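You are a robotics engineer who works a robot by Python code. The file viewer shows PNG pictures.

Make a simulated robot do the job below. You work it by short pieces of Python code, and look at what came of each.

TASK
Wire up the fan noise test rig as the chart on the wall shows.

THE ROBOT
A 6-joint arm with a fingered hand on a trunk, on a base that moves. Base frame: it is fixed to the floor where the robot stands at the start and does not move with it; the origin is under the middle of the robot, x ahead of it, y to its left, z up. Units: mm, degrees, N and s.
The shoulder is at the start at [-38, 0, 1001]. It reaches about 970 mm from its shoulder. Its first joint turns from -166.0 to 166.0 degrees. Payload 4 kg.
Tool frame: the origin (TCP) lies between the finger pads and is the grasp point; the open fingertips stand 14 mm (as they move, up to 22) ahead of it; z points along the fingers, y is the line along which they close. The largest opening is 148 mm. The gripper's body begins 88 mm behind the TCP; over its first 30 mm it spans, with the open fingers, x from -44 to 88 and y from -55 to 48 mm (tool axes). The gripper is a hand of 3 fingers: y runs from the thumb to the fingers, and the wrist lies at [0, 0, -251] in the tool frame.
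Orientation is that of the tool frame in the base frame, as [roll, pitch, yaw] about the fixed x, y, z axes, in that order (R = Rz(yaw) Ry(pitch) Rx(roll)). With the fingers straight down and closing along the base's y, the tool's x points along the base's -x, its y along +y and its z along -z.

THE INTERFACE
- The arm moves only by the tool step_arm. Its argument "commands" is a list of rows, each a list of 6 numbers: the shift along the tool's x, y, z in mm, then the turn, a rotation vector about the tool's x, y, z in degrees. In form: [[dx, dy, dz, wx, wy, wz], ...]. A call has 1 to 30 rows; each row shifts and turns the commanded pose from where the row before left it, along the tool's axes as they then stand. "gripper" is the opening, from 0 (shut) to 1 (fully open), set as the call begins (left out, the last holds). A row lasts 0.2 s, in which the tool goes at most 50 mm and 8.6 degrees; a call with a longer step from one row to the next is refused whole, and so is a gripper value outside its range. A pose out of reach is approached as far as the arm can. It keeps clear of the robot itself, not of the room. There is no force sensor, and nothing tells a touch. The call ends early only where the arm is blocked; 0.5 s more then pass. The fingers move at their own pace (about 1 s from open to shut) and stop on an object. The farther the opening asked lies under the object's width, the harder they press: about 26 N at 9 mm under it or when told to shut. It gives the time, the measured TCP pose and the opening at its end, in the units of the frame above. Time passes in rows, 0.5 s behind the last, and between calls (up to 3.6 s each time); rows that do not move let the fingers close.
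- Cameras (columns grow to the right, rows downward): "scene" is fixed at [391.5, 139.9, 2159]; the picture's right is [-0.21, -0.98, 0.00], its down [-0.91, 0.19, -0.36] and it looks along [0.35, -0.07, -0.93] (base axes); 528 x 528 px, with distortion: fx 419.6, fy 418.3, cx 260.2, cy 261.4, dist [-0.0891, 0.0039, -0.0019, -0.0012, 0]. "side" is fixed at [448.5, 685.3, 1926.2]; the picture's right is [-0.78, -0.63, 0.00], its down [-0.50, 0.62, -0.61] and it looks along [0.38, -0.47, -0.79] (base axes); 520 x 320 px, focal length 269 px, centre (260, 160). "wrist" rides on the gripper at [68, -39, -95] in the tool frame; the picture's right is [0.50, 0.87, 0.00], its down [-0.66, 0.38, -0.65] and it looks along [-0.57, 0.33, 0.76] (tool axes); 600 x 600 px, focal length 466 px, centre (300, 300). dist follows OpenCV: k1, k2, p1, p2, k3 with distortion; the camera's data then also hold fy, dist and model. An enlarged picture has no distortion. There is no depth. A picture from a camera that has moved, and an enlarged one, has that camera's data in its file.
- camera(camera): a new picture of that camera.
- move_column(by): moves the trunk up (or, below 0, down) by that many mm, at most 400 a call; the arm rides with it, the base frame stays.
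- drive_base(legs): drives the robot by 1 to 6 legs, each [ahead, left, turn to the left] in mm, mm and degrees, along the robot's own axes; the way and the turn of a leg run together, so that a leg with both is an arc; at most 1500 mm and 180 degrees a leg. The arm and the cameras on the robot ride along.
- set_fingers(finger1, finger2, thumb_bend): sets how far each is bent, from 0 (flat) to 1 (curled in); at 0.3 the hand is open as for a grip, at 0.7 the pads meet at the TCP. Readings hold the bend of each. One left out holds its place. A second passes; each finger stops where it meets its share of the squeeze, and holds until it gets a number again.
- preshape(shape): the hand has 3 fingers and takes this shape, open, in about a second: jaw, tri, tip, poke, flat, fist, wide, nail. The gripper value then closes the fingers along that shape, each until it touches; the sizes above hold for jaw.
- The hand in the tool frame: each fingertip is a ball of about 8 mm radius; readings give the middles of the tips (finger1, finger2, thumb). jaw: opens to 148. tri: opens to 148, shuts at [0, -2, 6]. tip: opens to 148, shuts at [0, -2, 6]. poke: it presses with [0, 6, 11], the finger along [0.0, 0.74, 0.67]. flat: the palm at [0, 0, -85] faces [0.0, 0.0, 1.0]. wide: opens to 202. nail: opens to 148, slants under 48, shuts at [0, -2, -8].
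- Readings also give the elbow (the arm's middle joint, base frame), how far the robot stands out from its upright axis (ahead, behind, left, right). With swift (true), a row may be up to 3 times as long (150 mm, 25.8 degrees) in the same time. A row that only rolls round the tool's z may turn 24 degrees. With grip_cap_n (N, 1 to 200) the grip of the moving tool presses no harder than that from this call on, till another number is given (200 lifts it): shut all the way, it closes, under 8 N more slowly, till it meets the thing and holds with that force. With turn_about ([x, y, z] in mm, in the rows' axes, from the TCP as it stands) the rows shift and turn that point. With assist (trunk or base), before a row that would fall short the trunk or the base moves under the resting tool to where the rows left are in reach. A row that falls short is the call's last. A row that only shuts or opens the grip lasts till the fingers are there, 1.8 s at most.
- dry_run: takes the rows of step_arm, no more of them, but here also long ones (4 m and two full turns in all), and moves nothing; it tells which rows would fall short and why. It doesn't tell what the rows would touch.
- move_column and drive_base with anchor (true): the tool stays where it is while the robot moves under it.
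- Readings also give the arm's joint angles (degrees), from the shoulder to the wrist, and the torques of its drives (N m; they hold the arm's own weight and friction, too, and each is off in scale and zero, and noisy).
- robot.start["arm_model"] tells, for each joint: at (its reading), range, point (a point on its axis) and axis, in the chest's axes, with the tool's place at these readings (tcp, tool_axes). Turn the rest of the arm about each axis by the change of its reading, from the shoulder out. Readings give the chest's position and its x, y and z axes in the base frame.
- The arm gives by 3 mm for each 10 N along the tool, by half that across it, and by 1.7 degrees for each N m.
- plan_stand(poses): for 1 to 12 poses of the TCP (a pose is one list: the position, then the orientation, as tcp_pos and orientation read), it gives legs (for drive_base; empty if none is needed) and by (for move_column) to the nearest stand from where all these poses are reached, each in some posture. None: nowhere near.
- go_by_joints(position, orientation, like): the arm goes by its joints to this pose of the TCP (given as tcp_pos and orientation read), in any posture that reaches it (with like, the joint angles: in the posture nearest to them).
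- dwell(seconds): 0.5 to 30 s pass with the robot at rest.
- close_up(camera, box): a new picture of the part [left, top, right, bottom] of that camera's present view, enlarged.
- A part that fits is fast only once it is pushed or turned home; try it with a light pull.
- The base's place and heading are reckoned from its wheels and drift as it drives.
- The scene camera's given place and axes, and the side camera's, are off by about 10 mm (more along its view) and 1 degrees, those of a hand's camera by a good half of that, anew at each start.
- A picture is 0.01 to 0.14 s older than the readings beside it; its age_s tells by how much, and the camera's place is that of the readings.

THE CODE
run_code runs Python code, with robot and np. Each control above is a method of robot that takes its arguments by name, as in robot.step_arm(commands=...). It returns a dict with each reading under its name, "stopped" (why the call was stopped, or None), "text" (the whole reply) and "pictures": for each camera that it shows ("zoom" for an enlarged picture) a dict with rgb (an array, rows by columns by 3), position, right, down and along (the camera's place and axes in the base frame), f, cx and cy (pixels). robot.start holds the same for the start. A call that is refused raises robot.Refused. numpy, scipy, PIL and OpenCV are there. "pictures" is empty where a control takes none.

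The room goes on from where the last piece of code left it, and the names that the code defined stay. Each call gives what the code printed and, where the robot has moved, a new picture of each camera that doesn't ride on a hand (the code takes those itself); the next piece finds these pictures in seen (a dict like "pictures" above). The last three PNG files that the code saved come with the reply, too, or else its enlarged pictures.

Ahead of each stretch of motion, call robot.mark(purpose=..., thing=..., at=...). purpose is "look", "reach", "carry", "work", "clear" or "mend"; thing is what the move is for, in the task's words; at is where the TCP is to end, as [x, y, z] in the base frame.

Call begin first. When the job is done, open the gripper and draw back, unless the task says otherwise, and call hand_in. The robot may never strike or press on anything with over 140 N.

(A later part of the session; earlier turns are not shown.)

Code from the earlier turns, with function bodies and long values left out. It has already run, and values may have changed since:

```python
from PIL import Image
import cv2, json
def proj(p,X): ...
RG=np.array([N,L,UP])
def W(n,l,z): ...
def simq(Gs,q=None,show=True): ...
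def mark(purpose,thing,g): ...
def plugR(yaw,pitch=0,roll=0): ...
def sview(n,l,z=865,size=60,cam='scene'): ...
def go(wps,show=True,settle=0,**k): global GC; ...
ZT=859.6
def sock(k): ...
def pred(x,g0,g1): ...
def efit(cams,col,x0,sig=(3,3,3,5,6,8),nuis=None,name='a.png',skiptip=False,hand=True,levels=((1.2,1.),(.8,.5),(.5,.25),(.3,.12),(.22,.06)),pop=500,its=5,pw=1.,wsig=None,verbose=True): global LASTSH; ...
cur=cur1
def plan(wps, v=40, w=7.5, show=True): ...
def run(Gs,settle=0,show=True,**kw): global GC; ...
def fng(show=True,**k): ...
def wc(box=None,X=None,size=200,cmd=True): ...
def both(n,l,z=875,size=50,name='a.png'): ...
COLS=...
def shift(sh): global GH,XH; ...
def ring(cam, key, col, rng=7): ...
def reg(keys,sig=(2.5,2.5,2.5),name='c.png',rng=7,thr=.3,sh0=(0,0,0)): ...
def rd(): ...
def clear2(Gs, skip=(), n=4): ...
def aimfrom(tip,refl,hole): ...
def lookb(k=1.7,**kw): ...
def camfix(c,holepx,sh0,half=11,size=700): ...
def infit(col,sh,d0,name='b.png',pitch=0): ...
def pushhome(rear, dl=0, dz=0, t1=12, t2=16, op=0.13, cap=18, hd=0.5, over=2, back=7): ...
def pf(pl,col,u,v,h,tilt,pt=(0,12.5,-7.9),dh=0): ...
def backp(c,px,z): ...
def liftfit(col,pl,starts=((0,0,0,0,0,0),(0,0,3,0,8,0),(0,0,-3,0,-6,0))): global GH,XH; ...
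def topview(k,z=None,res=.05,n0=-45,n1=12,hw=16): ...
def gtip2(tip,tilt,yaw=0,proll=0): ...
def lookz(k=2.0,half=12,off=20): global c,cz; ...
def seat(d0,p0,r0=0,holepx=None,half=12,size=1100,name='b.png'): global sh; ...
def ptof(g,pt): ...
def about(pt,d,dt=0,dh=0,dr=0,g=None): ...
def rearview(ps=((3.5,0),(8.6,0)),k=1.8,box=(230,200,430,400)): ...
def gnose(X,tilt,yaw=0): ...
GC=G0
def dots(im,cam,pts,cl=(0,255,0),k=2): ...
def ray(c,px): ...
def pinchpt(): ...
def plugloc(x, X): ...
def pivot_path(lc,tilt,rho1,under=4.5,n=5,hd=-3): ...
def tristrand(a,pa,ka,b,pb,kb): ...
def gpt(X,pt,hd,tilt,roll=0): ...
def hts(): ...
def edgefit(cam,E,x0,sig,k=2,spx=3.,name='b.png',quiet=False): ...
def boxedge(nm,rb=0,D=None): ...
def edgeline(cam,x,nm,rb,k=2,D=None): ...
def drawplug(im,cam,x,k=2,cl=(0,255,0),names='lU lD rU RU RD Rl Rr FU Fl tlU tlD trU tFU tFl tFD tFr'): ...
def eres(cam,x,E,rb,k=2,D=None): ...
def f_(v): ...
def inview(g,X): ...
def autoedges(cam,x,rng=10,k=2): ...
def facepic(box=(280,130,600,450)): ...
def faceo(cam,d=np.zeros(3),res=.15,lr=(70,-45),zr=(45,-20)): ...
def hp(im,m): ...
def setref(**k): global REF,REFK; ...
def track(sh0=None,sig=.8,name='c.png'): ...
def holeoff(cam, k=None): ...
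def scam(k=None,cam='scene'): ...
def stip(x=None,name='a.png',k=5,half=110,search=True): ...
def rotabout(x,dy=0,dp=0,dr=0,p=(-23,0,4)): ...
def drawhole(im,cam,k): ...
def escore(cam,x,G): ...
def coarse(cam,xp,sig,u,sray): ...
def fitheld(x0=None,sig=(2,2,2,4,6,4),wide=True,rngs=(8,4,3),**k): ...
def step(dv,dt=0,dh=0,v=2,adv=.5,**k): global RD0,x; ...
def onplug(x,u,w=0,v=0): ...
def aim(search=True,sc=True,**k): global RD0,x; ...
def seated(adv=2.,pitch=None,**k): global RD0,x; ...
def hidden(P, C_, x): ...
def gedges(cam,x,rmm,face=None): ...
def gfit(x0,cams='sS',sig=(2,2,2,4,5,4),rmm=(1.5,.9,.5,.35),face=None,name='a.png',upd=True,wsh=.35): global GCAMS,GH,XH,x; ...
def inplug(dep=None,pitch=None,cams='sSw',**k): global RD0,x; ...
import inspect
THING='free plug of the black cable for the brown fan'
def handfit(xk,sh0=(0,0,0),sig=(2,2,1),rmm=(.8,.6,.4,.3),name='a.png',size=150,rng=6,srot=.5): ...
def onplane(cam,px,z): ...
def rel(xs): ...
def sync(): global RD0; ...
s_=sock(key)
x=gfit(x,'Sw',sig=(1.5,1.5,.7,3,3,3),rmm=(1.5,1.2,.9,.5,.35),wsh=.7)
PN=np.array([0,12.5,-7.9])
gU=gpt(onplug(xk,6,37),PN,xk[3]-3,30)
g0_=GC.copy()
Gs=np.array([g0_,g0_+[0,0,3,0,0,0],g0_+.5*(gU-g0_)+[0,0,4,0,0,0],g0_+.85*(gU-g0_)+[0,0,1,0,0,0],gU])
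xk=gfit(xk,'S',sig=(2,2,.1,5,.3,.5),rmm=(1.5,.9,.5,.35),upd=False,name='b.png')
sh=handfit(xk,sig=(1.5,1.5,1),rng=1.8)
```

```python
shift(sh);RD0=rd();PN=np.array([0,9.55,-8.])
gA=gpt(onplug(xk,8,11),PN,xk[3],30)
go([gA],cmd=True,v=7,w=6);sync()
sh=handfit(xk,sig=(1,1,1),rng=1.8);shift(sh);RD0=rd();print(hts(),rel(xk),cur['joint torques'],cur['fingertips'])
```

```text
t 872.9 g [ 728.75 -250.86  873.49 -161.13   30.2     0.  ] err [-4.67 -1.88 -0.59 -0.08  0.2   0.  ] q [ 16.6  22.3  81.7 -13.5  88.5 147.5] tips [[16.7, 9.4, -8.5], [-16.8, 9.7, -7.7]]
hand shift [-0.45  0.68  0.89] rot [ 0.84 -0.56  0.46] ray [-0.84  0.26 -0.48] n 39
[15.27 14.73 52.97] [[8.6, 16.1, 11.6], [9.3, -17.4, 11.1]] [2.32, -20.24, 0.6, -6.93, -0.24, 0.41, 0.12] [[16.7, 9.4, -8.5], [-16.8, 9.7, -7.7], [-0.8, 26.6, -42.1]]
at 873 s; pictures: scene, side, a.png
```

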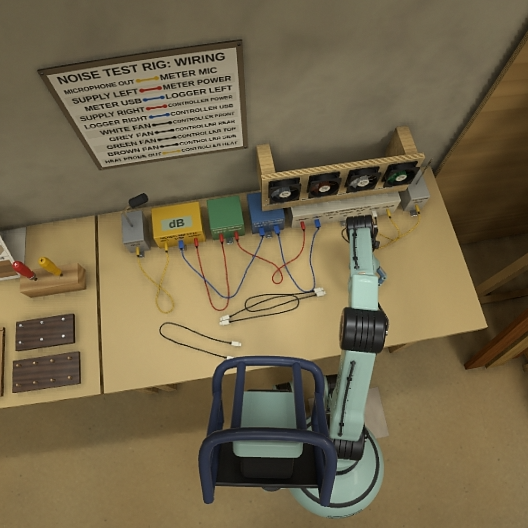

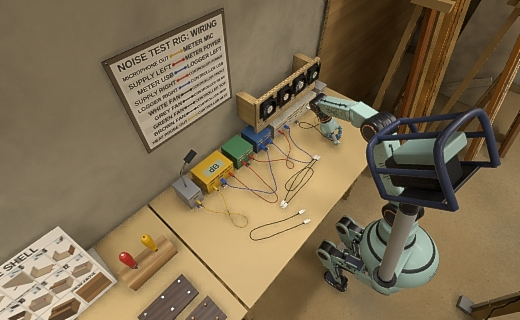

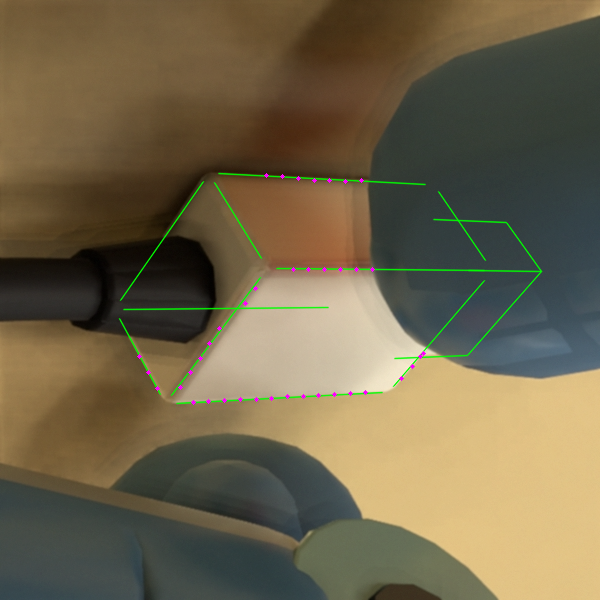

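```python
go([about(PN,RG@plugR(*xk[3:])@[0,.7,-3.9])],cmd=True,v=3,grip_cap_n=8);sync();print(hts(),rel(xk),cur['joint torques'])
fng(a=1,b=1);sync();print(hts(),rel(xk),cur['joint torques'])
x=gfit(xk,'Sw',sig=(1.5,1.5,1,3,3,3),rmm=(1.5,1.2,.9,.5,.35),wsh=.7);print(x,rel(x))
```

```text
t 873.8 g [ 729.11 -249.58  869.79 -160.63   30.3    -0.1 ] err [-3.43 -0.15 -0.67  0.42  0.3  -0.1 ] q [ 16.5  22.5  82.  -13.6  87.9 147.3] tips [[16.7, 9.4, -8.5], [-16.8, 9.7, -7.7]]
[11.55 11.07 49.27] [[7.8, 15.0, 8.0], [8.5, -18.5, 7.4]] [2.99, -20.32, 0.46, -6.26, -0.28, 0.39, 0.13]
t 875.0 bend [0.72, 0.72, 1.0] [[13.7, 6.0, -9.5], [-13.5, 5.3, -9.2], [-0.8, 26.6, -42.1]] w 26.6
[10.91 10.34 49.47] [[4.4, 12.0, 7.3], [3.9, -15.2, 6.7]] [2.44, -19.55, 0.8, -6.36, -0.23, 0.32, 0.09]
plug rel [-272.39  -75.82  -35.61] ypr [-161.37   -1.99   -0.52] sd [0.18 0.54 0.59 0.5  0.46 0.95] n [35, 12] wrist off [-1.36  0.92 -0.19]
[ 711.97 -255.24  864.04 -161.37   -1.99   -0.52] [[5.5, 12.9, 6.6], [5.2, -14.3, 5.8]]
at 875 s; pictures: scene, side, a.png
```

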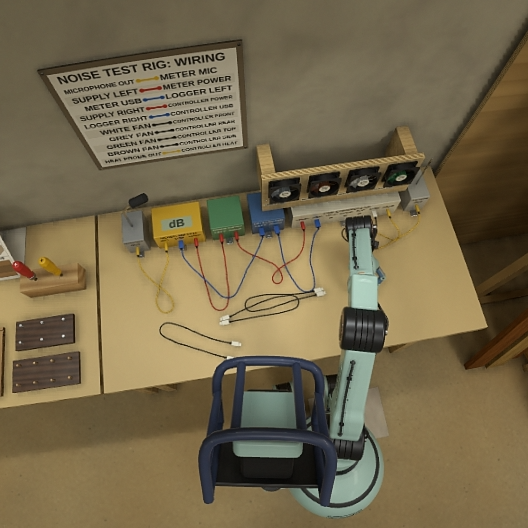

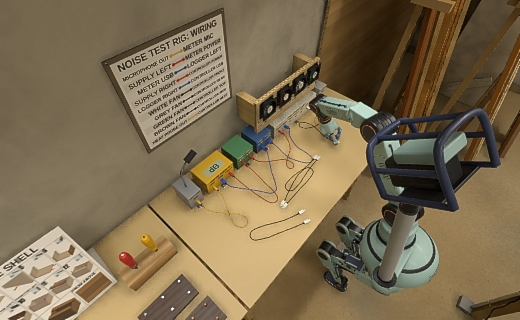

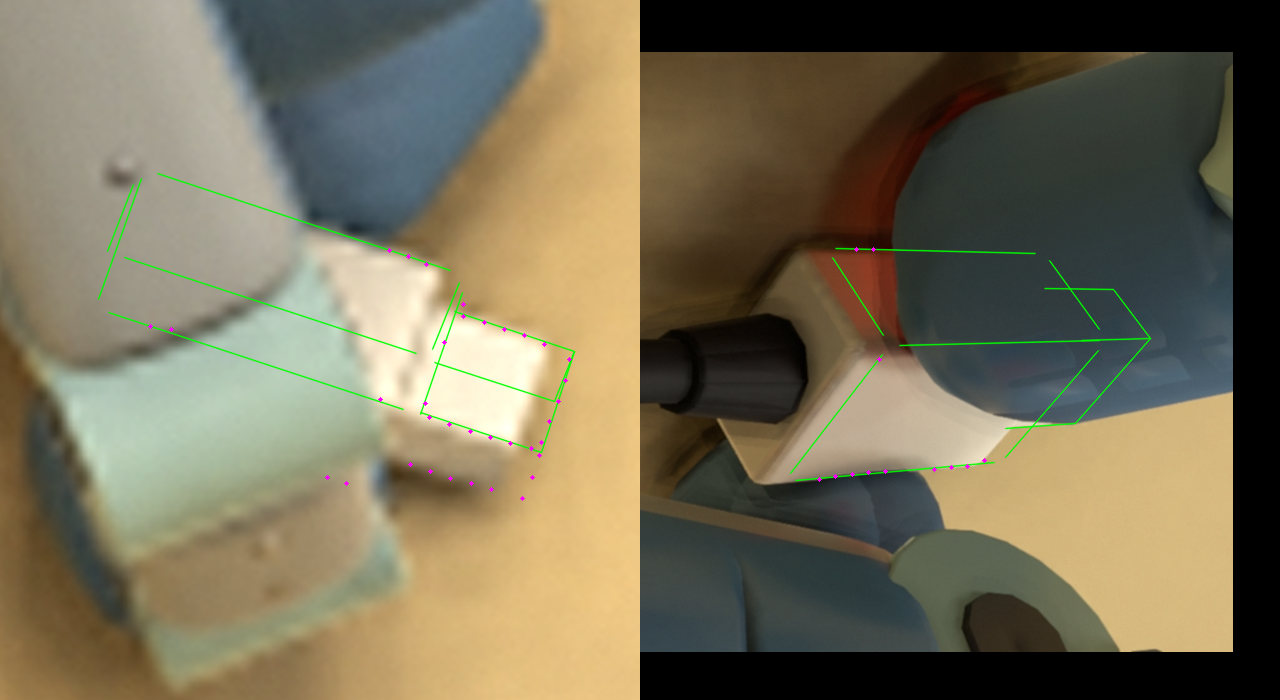

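```python
x[:3]+=RG@plugR(*x[3:])@[-2.2,0,0];XH,GH=x.copy(),GC.copy()
pp=pinchpt();mark('carry',THING,gpt(s_+[-35,0,6],pp,0,30))
go([about(pp,np.array([0,0,5.])),about(pp,np.array([3,2,24.]),dh=5)],cmd=True,v=8,w=4);sync();print(hts(),cur['joint torques'])
xp=pred(XH,GH,GC);x=gfit(xp,'Sw',sig=(2,2,2,4,6,4),rmm=(2,1.5,1.2,.9,.5,.35),wsh=1);print(x,rel(x))
```

```text
t 876.4 g [ 732.72 -249.45  894.88 -155.93   30.1     0.1 ] err [-3.01 -3.78  0.01  0.12  0.1   0.1 ] q [ 15.5  20.4  81.1 -15.4  89.4 143.4] tips [[13.7, 6.0, -9.5], [-13.5, 5.3, -9.2]]
[35.85 35.19 73.29] [2.71, -19.5, 0.83, -6.14, -0.29, 0.31, 0.12]
plug rel [-266.76  -75.43  -11.57] ypr [-156.7    -2.97    1.34] sd [0.27 0.79 0.85 0.29 0.2  0.54] n [32, 32] wrist off [ 0.64 -0.42  1.13]
[ 717.59 -254.85  888.08 -156.7    -2.97    1.34] [[7.3, 14.3, 6.7], [7.1, -12.9, 6.7]]
at 876 s; pictures: scene, side, a.png
```

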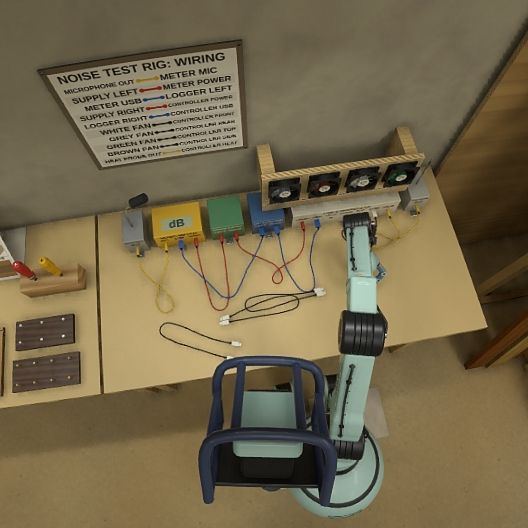

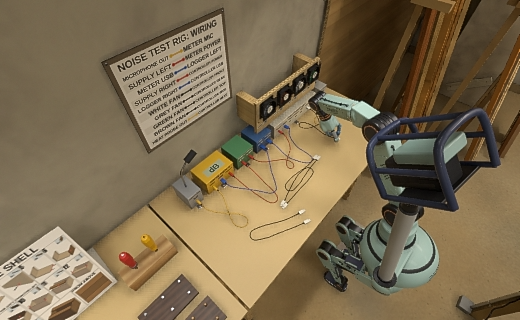

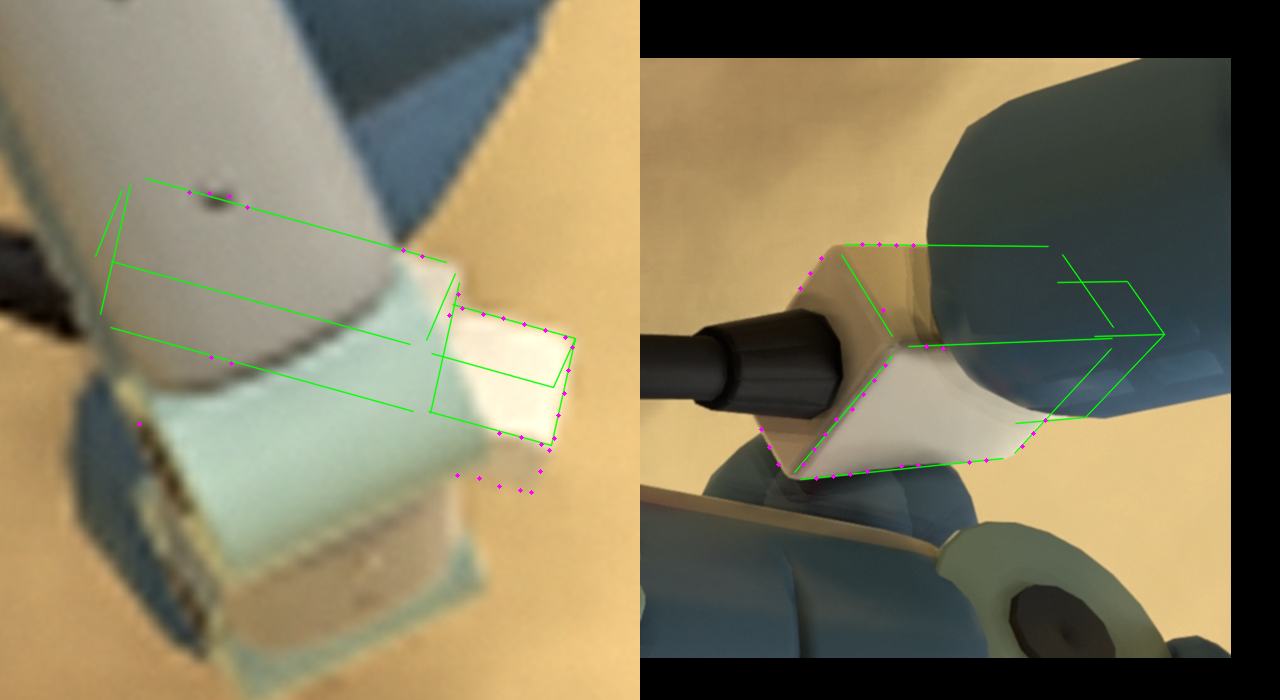

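```python
RD0=rd()
wp=[gtip2(np.array([715,-262,925.]),30,-120),gtip2(np.array([795,-215,945.]),31,-42),gtip2(np.array([925,-181,930.]),32,-4),gtip2(s_+[-8,0,3],32,0)]
mark('carry',THING,wp[-1])
Gs,ok=plan(wp,v=30,w=8);simq(Gs);print(clear2(Gs),wp[-1],clear2([gtip2(s_+[6,0,0],32,0)]))
if ok: run(Gs)
sync();xp=pred(XH,GH,GC);print(xp[:3]-s_,xp[3:])
x=gfit(xp,'sSw',sig=(2,2,2,4,6,4),rmm=(2,1.5,1.2,.9,.5,.35),wsh=1.5,face=s_[0]);print(rel(x))
both(*onplug(xp,20),26,'c.png')
```

```text
24 rows 1 0 every row is in reach []
n 24 end q [ 14.  15.  89.  17.  33. -26.] min [  6.  -9.  82. -33.  30. -26.] max [ 15.  20. 114.  17.  89. 141.] step [ 1.  4.  5.  9.  4. 15.] err 0.0
[(8.0, 'c_usb', 'f1dip'), (15.2, 'device', 'f2dip'), (15.3, 'device', 'f1dip'), (17.6, 'device', 'thtip')] [ 955.96 -178.76  909.6     0.67   32.     -1.36] [(1.2, 'device', 'f2dip'), (1.3, 'device', 'f1dip'), (3.6, 'device', 'thtip'), (5.6, 'c_usb', 'f1dip')]
t 881.7 g [ 953.08 -179.87  908.25    0.77   31.9    -1.1 ] err [-2.88 -1.11 -1.35  0.1  -0.1   0.26] q [ 14.4  14.6  89.3  18.1  33.1 -27. ] tips [[13.7, 6.0, -9.5], [-13.5, 5.3, -9.2]]
[-7.31  0.99  2.53] [-0.   -0.96  0.  ]
plug rel [-7.84 -0.2   0.8 ] ypr [ 0.9   3.19 -0.74] sd [0.15 0.15 0.23 0.29 0.24 0.57] n [6, 27, 35] wrist off [0.75 1.49 3.48]
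[[8.7, 15.7, 10.2], [8.1, -11.5, 9.9]]
at 882 s; pictures: scene, side, a.png, c.png
```

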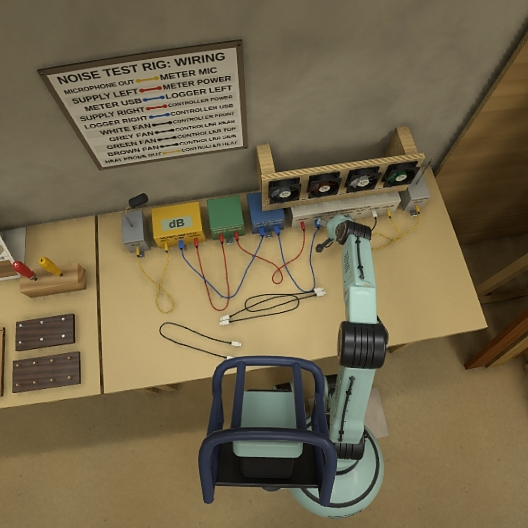

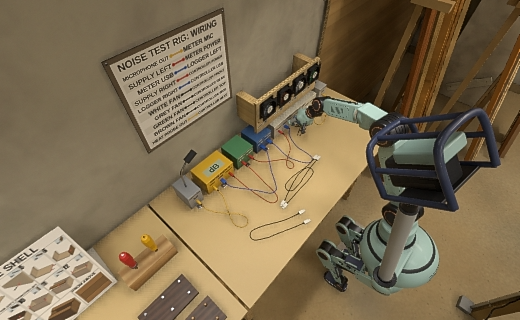

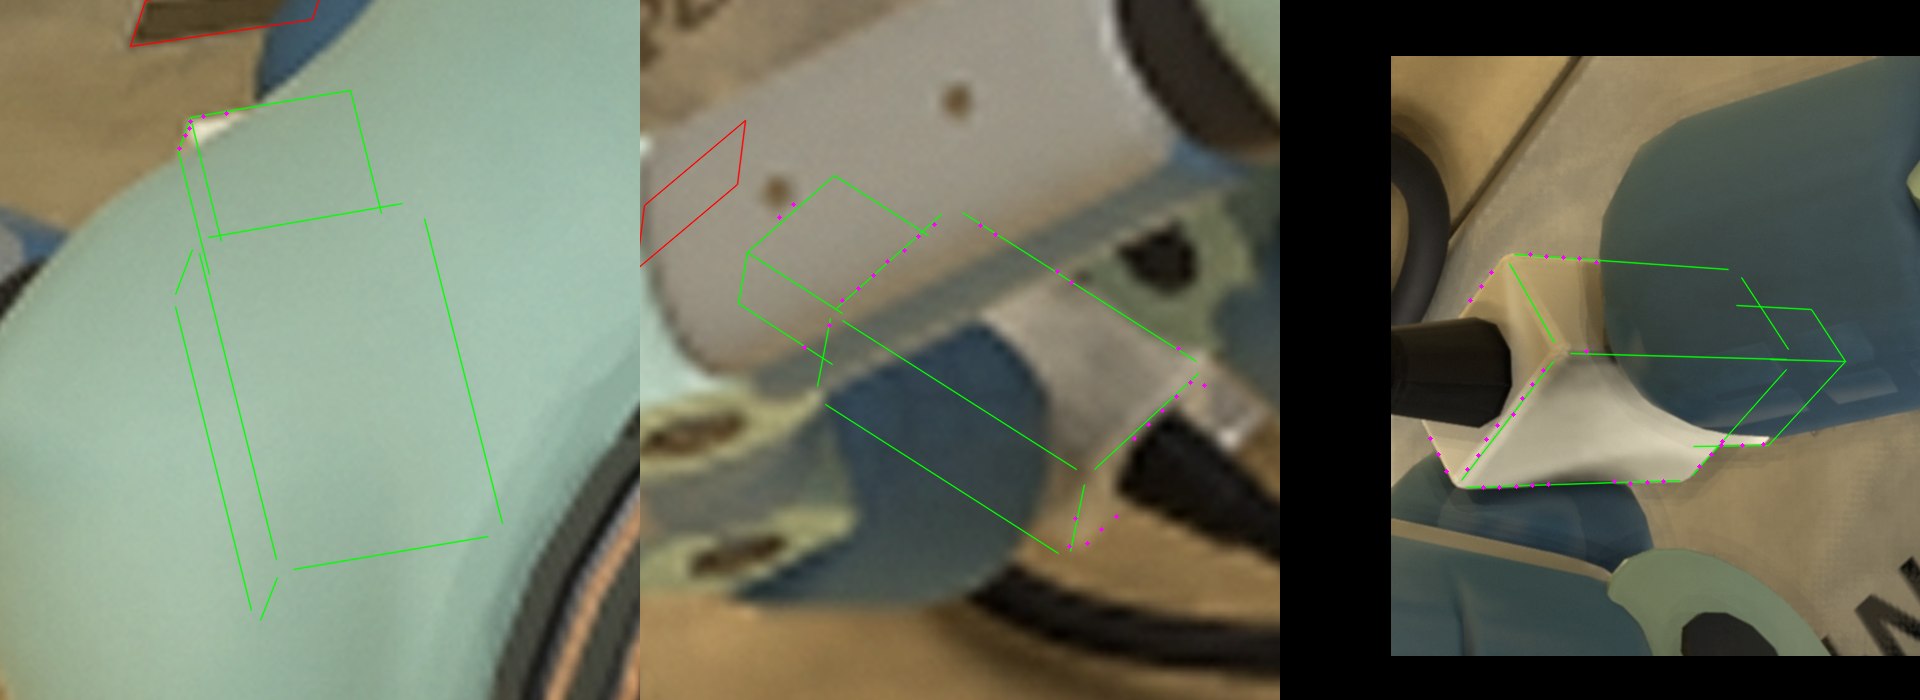

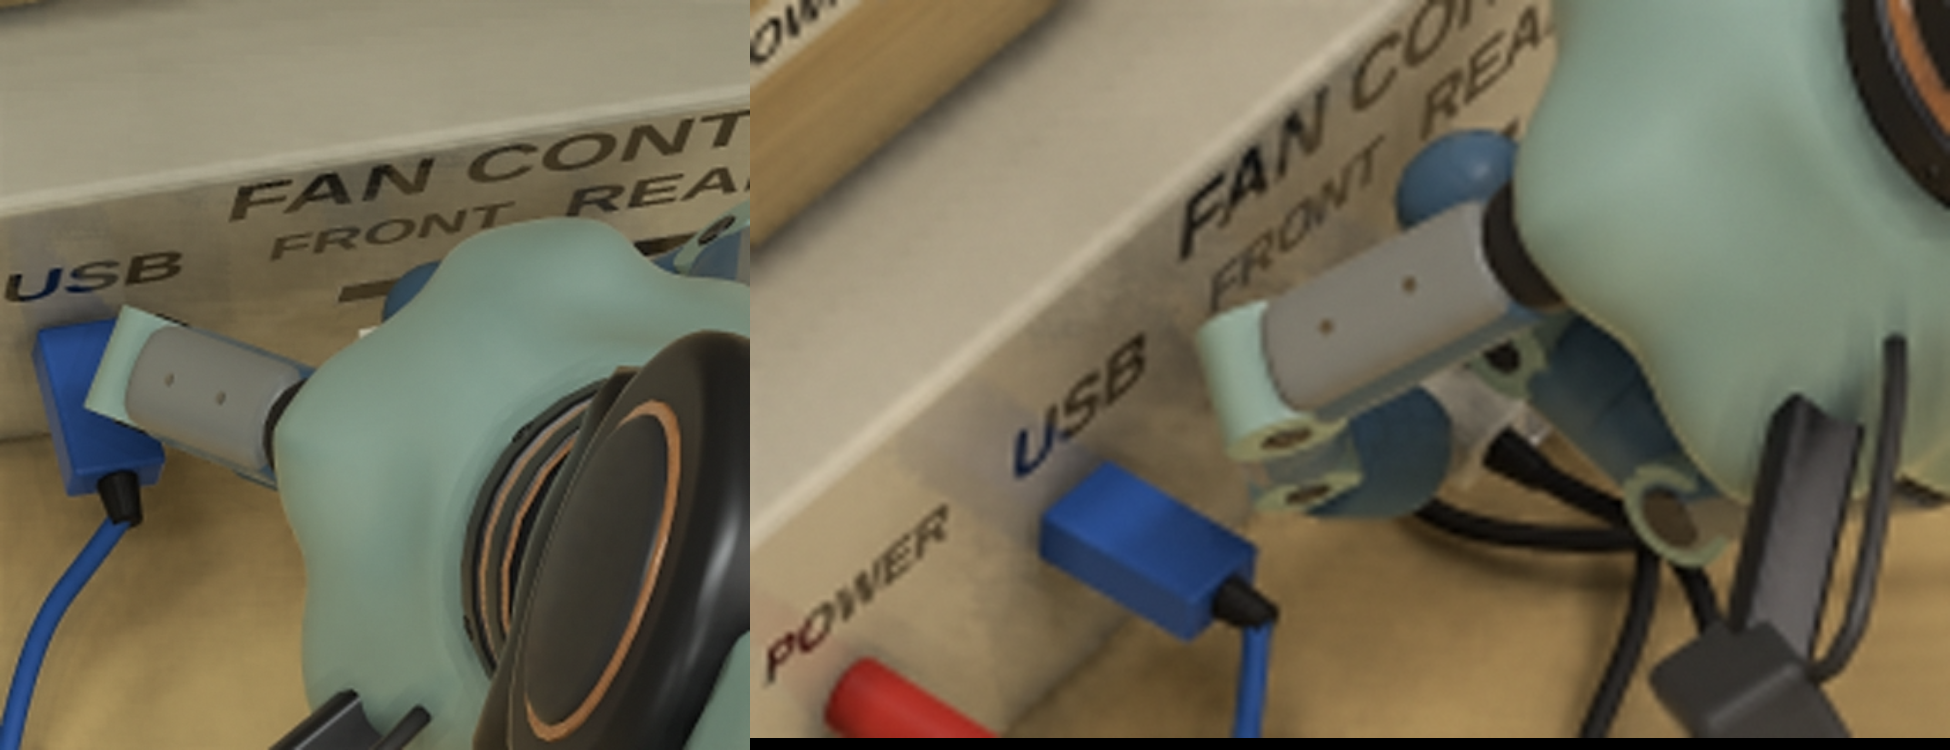

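```python
c=wc(box=[0,0,600,600]);im=np.clip(c['rgb']*1.3,0,255).astype(np.uint8);k=2;im=cv2.resize(im,None,fx=k,fy=k,interpolation=cv2.INTER_CUBIC)
for kk in ('c_front','c_rear','c_top'):
    poly=proj(c,np.array([W(*(sock(kk)+[0,a*5.5,b*3])) for a,b in ((1,1),(-1,1),(-1,-1),(1,-1))]))*k;cv2.polylines(im,[poly.round().astype(np.int32)],True,(255,0,0),1,cv2.LINE_AA)
Image.fromarray(im).save('b.png');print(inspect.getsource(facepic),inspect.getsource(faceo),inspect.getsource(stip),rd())
```

```text
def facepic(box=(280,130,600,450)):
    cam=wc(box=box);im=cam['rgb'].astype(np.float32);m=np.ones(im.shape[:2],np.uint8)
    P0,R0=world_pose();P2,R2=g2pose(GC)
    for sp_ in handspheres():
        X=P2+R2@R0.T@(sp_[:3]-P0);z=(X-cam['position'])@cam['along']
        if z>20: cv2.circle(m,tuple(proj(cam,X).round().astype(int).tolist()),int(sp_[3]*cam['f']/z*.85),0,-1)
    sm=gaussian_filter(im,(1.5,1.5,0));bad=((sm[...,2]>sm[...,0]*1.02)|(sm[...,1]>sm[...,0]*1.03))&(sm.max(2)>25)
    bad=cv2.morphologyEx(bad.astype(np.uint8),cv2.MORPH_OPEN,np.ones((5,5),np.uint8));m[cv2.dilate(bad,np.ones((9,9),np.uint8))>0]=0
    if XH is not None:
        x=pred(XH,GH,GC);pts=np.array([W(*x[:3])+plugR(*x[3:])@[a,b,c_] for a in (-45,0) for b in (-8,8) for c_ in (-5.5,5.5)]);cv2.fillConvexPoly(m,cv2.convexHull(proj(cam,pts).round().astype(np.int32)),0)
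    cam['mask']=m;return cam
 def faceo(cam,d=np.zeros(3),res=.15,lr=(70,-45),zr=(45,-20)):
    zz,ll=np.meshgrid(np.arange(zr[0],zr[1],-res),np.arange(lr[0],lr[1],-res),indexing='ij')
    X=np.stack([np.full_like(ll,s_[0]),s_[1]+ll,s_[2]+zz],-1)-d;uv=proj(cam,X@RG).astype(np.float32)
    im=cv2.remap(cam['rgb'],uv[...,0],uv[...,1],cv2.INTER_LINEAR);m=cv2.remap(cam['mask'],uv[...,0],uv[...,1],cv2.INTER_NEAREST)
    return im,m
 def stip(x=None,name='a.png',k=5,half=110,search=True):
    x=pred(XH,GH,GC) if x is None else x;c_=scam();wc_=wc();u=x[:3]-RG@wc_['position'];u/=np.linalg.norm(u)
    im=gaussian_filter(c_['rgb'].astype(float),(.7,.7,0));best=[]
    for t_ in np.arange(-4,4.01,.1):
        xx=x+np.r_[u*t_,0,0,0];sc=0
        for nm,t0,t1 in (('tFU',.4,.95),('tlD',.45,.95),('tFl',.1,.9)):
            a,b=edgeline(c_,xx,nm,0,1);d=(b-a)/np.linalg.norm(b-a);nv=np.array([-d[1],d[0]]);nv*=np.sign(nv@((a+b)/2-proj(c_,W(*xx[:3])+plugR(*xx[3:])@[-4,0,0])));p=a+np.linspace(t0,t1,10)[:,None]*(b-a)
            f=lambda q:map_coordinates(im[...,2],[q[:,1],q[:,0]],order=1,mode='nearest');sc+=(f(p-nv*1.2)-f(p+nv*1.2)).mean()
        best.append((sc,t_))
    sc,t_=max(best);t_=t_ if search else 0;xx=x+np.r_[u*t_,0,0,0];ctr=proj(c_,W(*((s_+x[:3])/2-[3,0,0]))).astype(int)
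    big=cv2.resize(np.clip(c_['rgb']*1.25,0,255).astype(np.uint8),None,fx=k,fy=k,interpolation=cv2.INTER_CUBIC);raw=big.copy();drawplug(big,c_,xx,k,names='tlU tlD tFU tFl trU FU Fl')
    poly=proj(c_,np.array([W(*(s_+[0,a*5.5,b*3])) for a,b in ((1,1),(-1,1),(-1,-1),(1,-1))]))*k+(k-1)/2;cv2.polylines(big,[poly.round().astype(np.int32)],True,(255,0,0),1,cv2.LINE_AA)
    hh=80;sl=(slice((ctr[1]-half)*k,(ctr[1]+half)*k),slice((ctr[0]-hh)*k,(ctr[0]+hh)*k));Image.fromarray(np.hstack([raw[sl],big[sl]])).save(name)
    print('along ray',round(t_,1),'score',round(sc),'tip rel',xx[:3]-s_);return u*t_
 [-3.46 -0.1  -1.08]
at 882 s; pictures: b.png
```

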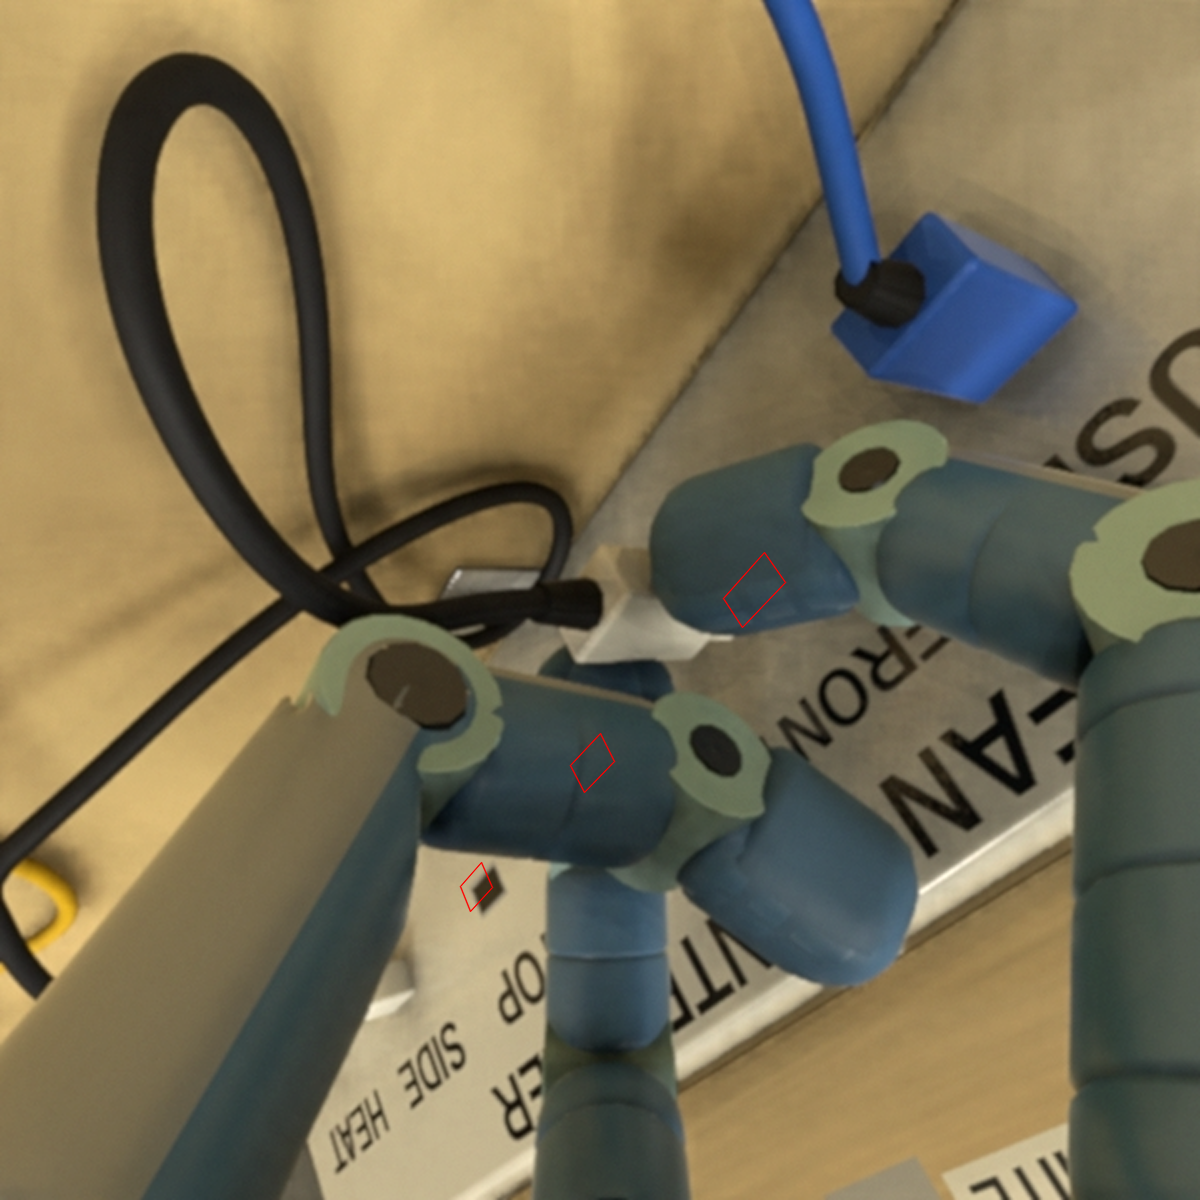

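```python
sh=reg(['c_top'],sh0=(-.75,-1.49,-3.48),sig=(2,2,2))
sh1=reg(['c_top'],sh0=(0,0,0),sig=(2,2,2))
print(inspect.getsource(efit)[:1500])
```

```text
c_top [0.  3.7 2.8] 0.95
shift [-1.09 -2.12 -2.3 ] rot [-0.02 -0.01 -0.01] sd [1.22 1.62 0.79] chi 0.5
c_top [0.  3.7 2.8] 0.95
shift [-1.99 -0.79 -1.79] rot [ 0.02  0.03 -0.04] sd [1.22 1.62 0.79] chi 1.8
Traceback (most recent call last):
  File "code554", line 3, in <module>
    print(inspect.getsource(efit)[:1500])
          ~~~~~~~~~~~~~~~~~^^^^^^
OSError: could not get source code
at 882 s; pictures: c.png
```

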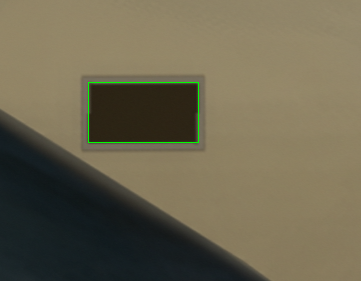

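```python
sb=sock('c_usb');cw=wc(X=W(*(sb+[-13,0,0])),size=170);cS=sview(*(sb+[-13,0,0]),20,'side')
xb=efit([cS],'blue',np.r_[sb+[8.8,0,0],0,0,0],sig=(.3,.3,.2,1.5,1,1),skiptip=True,name='b.png',verbose=False);print(xb[:3]-sb,xb[3:])
xw=efit([cw],'blue',xb+np.r_[1,1.8,2.6,0,0,0],sig=(1.5,1.5,1.5,1,1,1),skiptip=True,name='a.png',verbose=False)
cen=lambda x_:x_[:3]+RG@plugR(*x_[3:])@[-24,0,0]
shb=cen(xb)-cen(xw);ub=cen(xb)-RG@cw['position'];ub/=np.linalg.norm(ub);print(shb,xw[3:],ub)
ut=sock('c_top')-RG@cw['position'];ut/=np.linalg.norm(ut)
A_=np.vstack([np.eye(3)-np.outer(ub,ub),np.eye(3)-np.outer(ut,ut)]);print(np.linalg.lstsq(A_,np.r_[A_[:3]@shb,A_[3:]@sh],rcond=None)[:2])
```

```text
[ 8.84  0.03 -0.23] [ 0.86 -0.79  0.75]
[-0.94 -1.35 -1.97] [ 0.37 -2.42  0.49] [ 0.85 -0.17 -0.49]
(array([-1.58, -1.25, -1.83]), array([0.08]))
at 882 s; pictures: b.png, a.png
```

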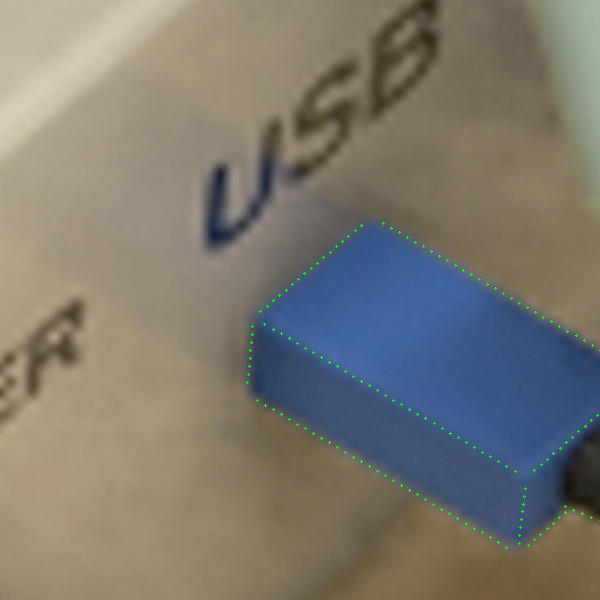

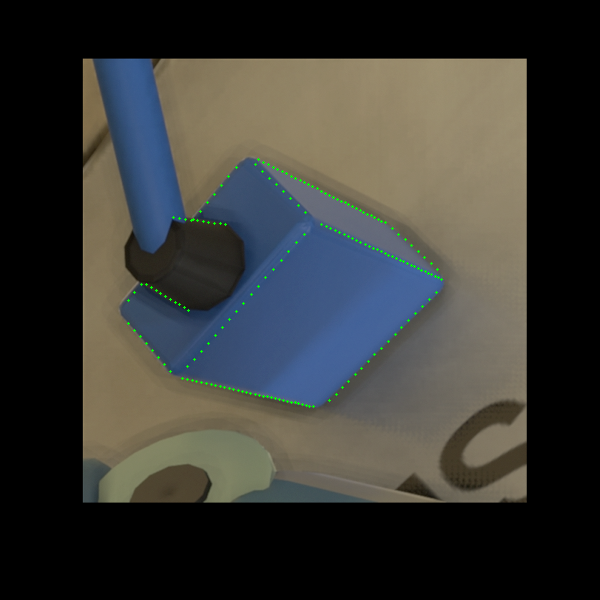

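```python
xx=x.copy();shift(np.array([-1.58,-1.25,-1.83]));RD0=rd();xx[:3]+=[-.8,.25,1.65]
x=gfit(xx,'sw',sig=(2,2,2,4,6,4),rmm=(1.2,.9,.5,.35),wsh=.3,face=s_[0]);print(rel(x))
setref()
```

```text
plug rel [-8.97  0.4   2.73] ypr [ 1.38  3.53 -0.58] sd [0.22 0.18 0.4  0.46 0.37 0.68] n [5, 30] wrist off [0.07 0.03 0.03]
[[8.1, 14.2, 6.6], [7.4, -13.0, 6.4]]
at 882 s; pictures: a.png, c.png
```

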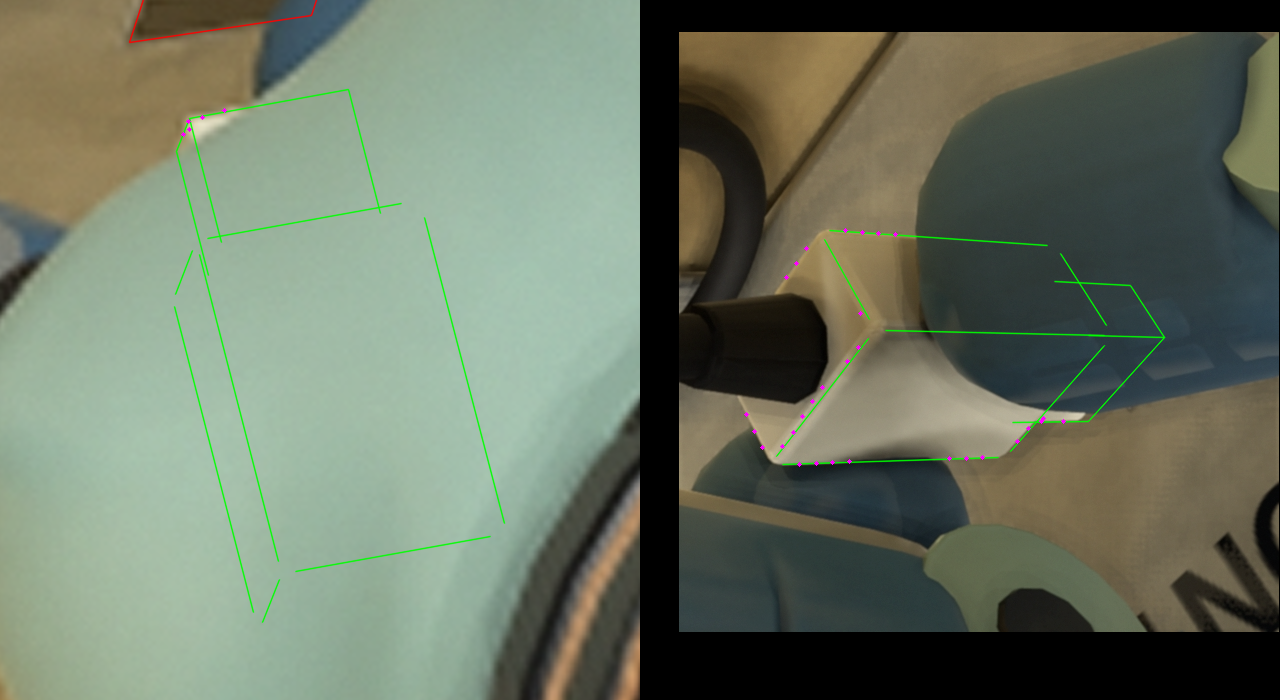

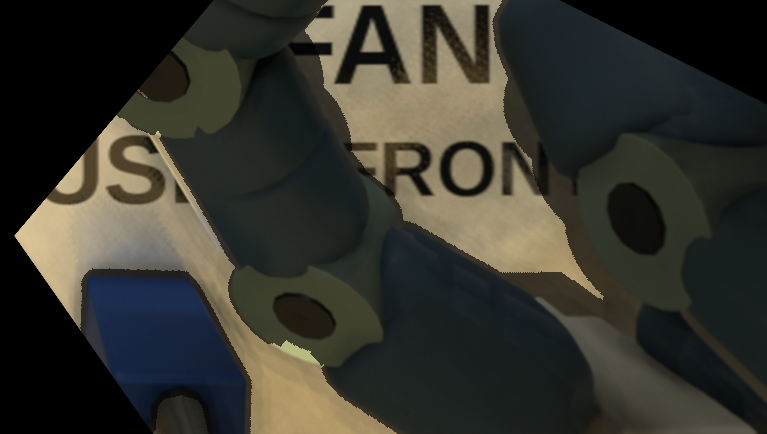

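```python
XB=xb.copy()
def hreg(holes=('c_top',),blue=True,sh0=np.zeros(3),sig=1.):
    A_=[np.eye(3)/sig];b_=[sh0/sig];cp=RG@wc(X=W(*s_),size=100)['position']
    if blue:
        cw=wc(X=W(*(sock('c_usb')+[-13,0,0]-sh0)),size=170);xw=efit([cw],'blue',XB-np.r_[sh0,0,0,0],sig=(1.5,1.5,1.5,1,1,1),skiptip=True,name='b.png',verbose=False)
        u=cen(XB)-cp;u/=np.linalg.norm(u);Pp=(np.eye(3)-np.outer(u,u))/.2;A_.append(Pp);b_.append(Pp@(cen(XB)-cen(xw)))
    for k in holes:
        d,sc_,v=ring(wc(X=W(*sock(k)),size=100),k,COLS[k],7);print(k,d,round(sc_,2))
        if sc_>.6: u=sock(k)-cp;u/=np.linalg.norm(u);Pp=(np.eye(3)-np.outer(u,u))/.25;A_.append(Pp);b_.append(Pp@-d)
    A_,b_=np.vstack(A_),np.concatenate(b_);sh=np.linalg.lstsq(A_,b_,rcond=None)[0];print('hreg',sh,'chi',round(((A_@sh-b_)**2).sum(),1));return sh
g=gtip2(s_+[-1.5,0,.1],32,.3);print(g,clear2([g]))
go([g],cmd=True,v=4,w=3);sync();d=track(np.zeros(3));sh=hreg();shift(sh);RD0=rd()
x=gfit(pred(XH,GH,GC),'sw',sig=(.7,.7,.7,2,3,2),rmm=(1.2,.9,.5,.35),wsh=.3,face=s_[0]);print(rel(x),cur['joint torques'])
```

```text
[ 962.54 -179.1   904.67   -0.38   32.     -0.78] [(4.8, 'c_usb', 'f1dip'), (8.1, 'device', 'f1dip'), (9.1, 'device', 'f2dip'), (11.0, 'device', 'thtip')]
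t 882.6 g [ 960.1  -178.61  903.86   -0.33   32.     -0.7 ] err [-2.44  0.5  -0.82  0.04 -0.    0.08] q [ 14.   15.8  87.9  17.   33.  -24.5] tips [[13.7, 6.0, -9.5], [-13.5, 5.3, -9.2]]
track [ 0.71 -1.22  0.66] ncc 0.928 prior [0. 0. 0.] | tip rel [-1.25  0.13 -1.01] sight hit [-0.68 -1.65]
c_top [ 0.   0.7 -1.1] 0.96
hreg [-0.08 -0.43  1.23] chi 2.1
plug rel [-2.    0.89 -0.5 ] ypr [0.05 3.22 0.21] sd [0.35 0.37 0.34 0.39 0.3  0.6 ] n [0, 34] wrist off [0.   0.01 0.  ]
[[8.0, 14.1, 6.5], [7.4, -13.1, 6.3]] [2.41, -18.98, 0.27, -7.87, 0.19, -0.63, 0.07]
at 883 s; pictures: scene, side, c.png, b.png, a.png
```

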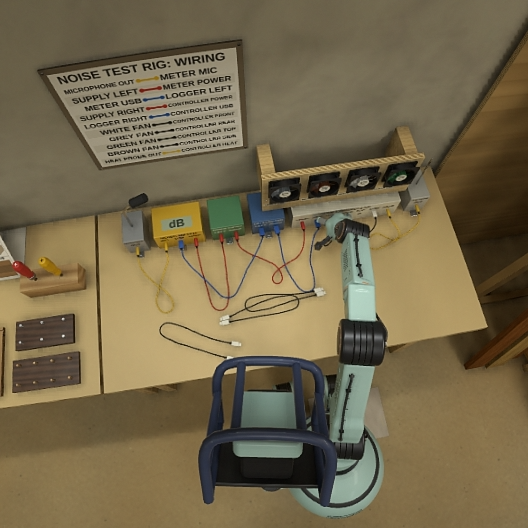

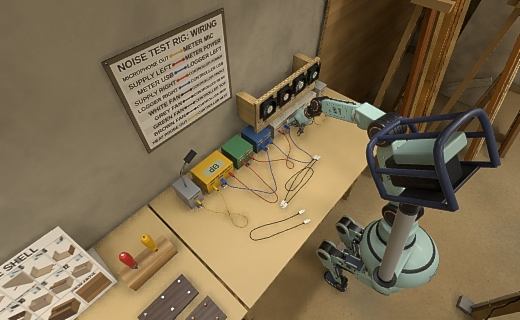

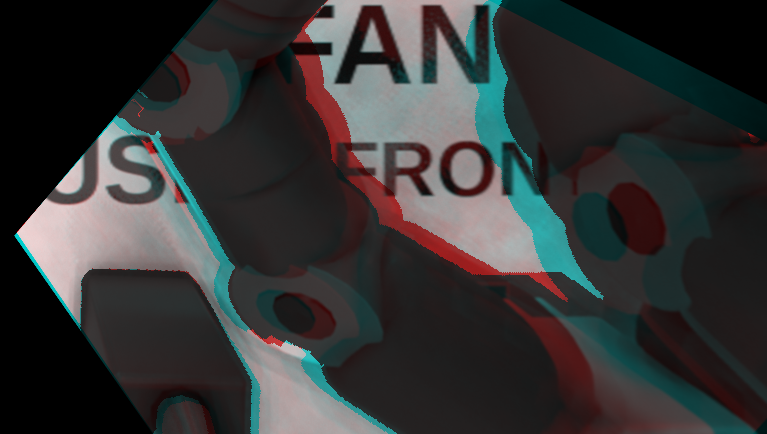

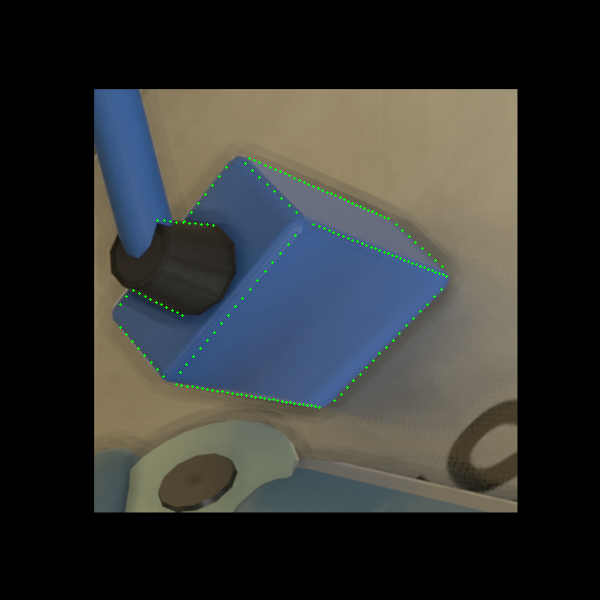

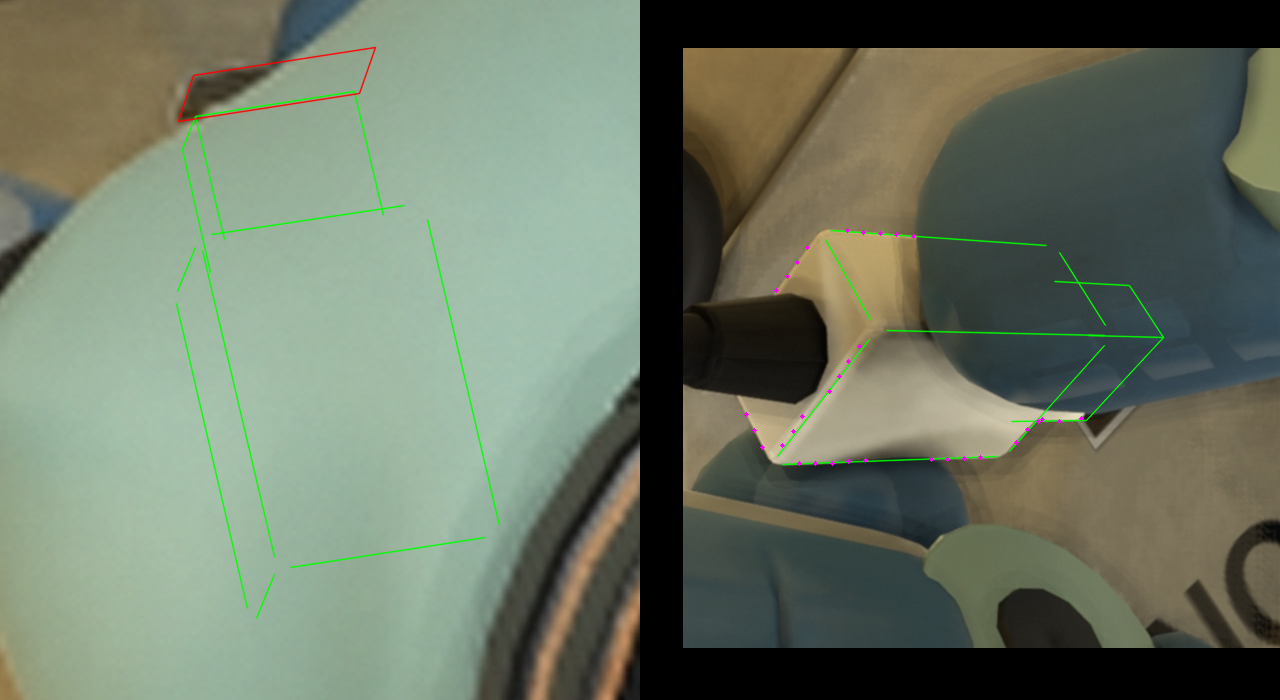

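```python
def tipview(name='a.png',size=50,k=2):
    xx=pred(XH,GH,GC);c=wc(X=W(*(s_+[0,-3,1.5])),size=size);big=cv2.resize(np.clip(c['rgb']*1.4,0,255).astype(np.uint8),None,fx=k,fy=k,interpolation=cv2.INTER_CUBIC)
    drawplug(big,c,xx,k,names='rU FU tlU tlD trU tFU tFl');poly=proj(c,np.array([W(*(s_+[0,a*5.5,b*3])) for a,b in ((1,1),(-1,1),(-1,-1),(1,-1))]))*k+(k-1)/2
    cv2.polylines(big,[poly.round().astype(np.int32)],True,(255,0,0),1,cv2.LINE_AA)
    o=proj(c,W(*s_))*k
    for d,nm in (([1,0,0],'n'),([0,1,0],'l'),([0,0,1],'z')):
        e=proj(c,W(*(s_+np.array(d)*2)))*k-o;cv2.arrowedLine(big,(150,150),tuple((150+e).astype(int).tolist()),(255,255,0),2);cv2.putText(big,nm,tuple((150+e*1.2).astype(int).tolist()),0,.8,(255,255,0),2)
    Image.fromarray(big).save(name)
tipview()
```

```text
at 883 s; pictures: a.png
```

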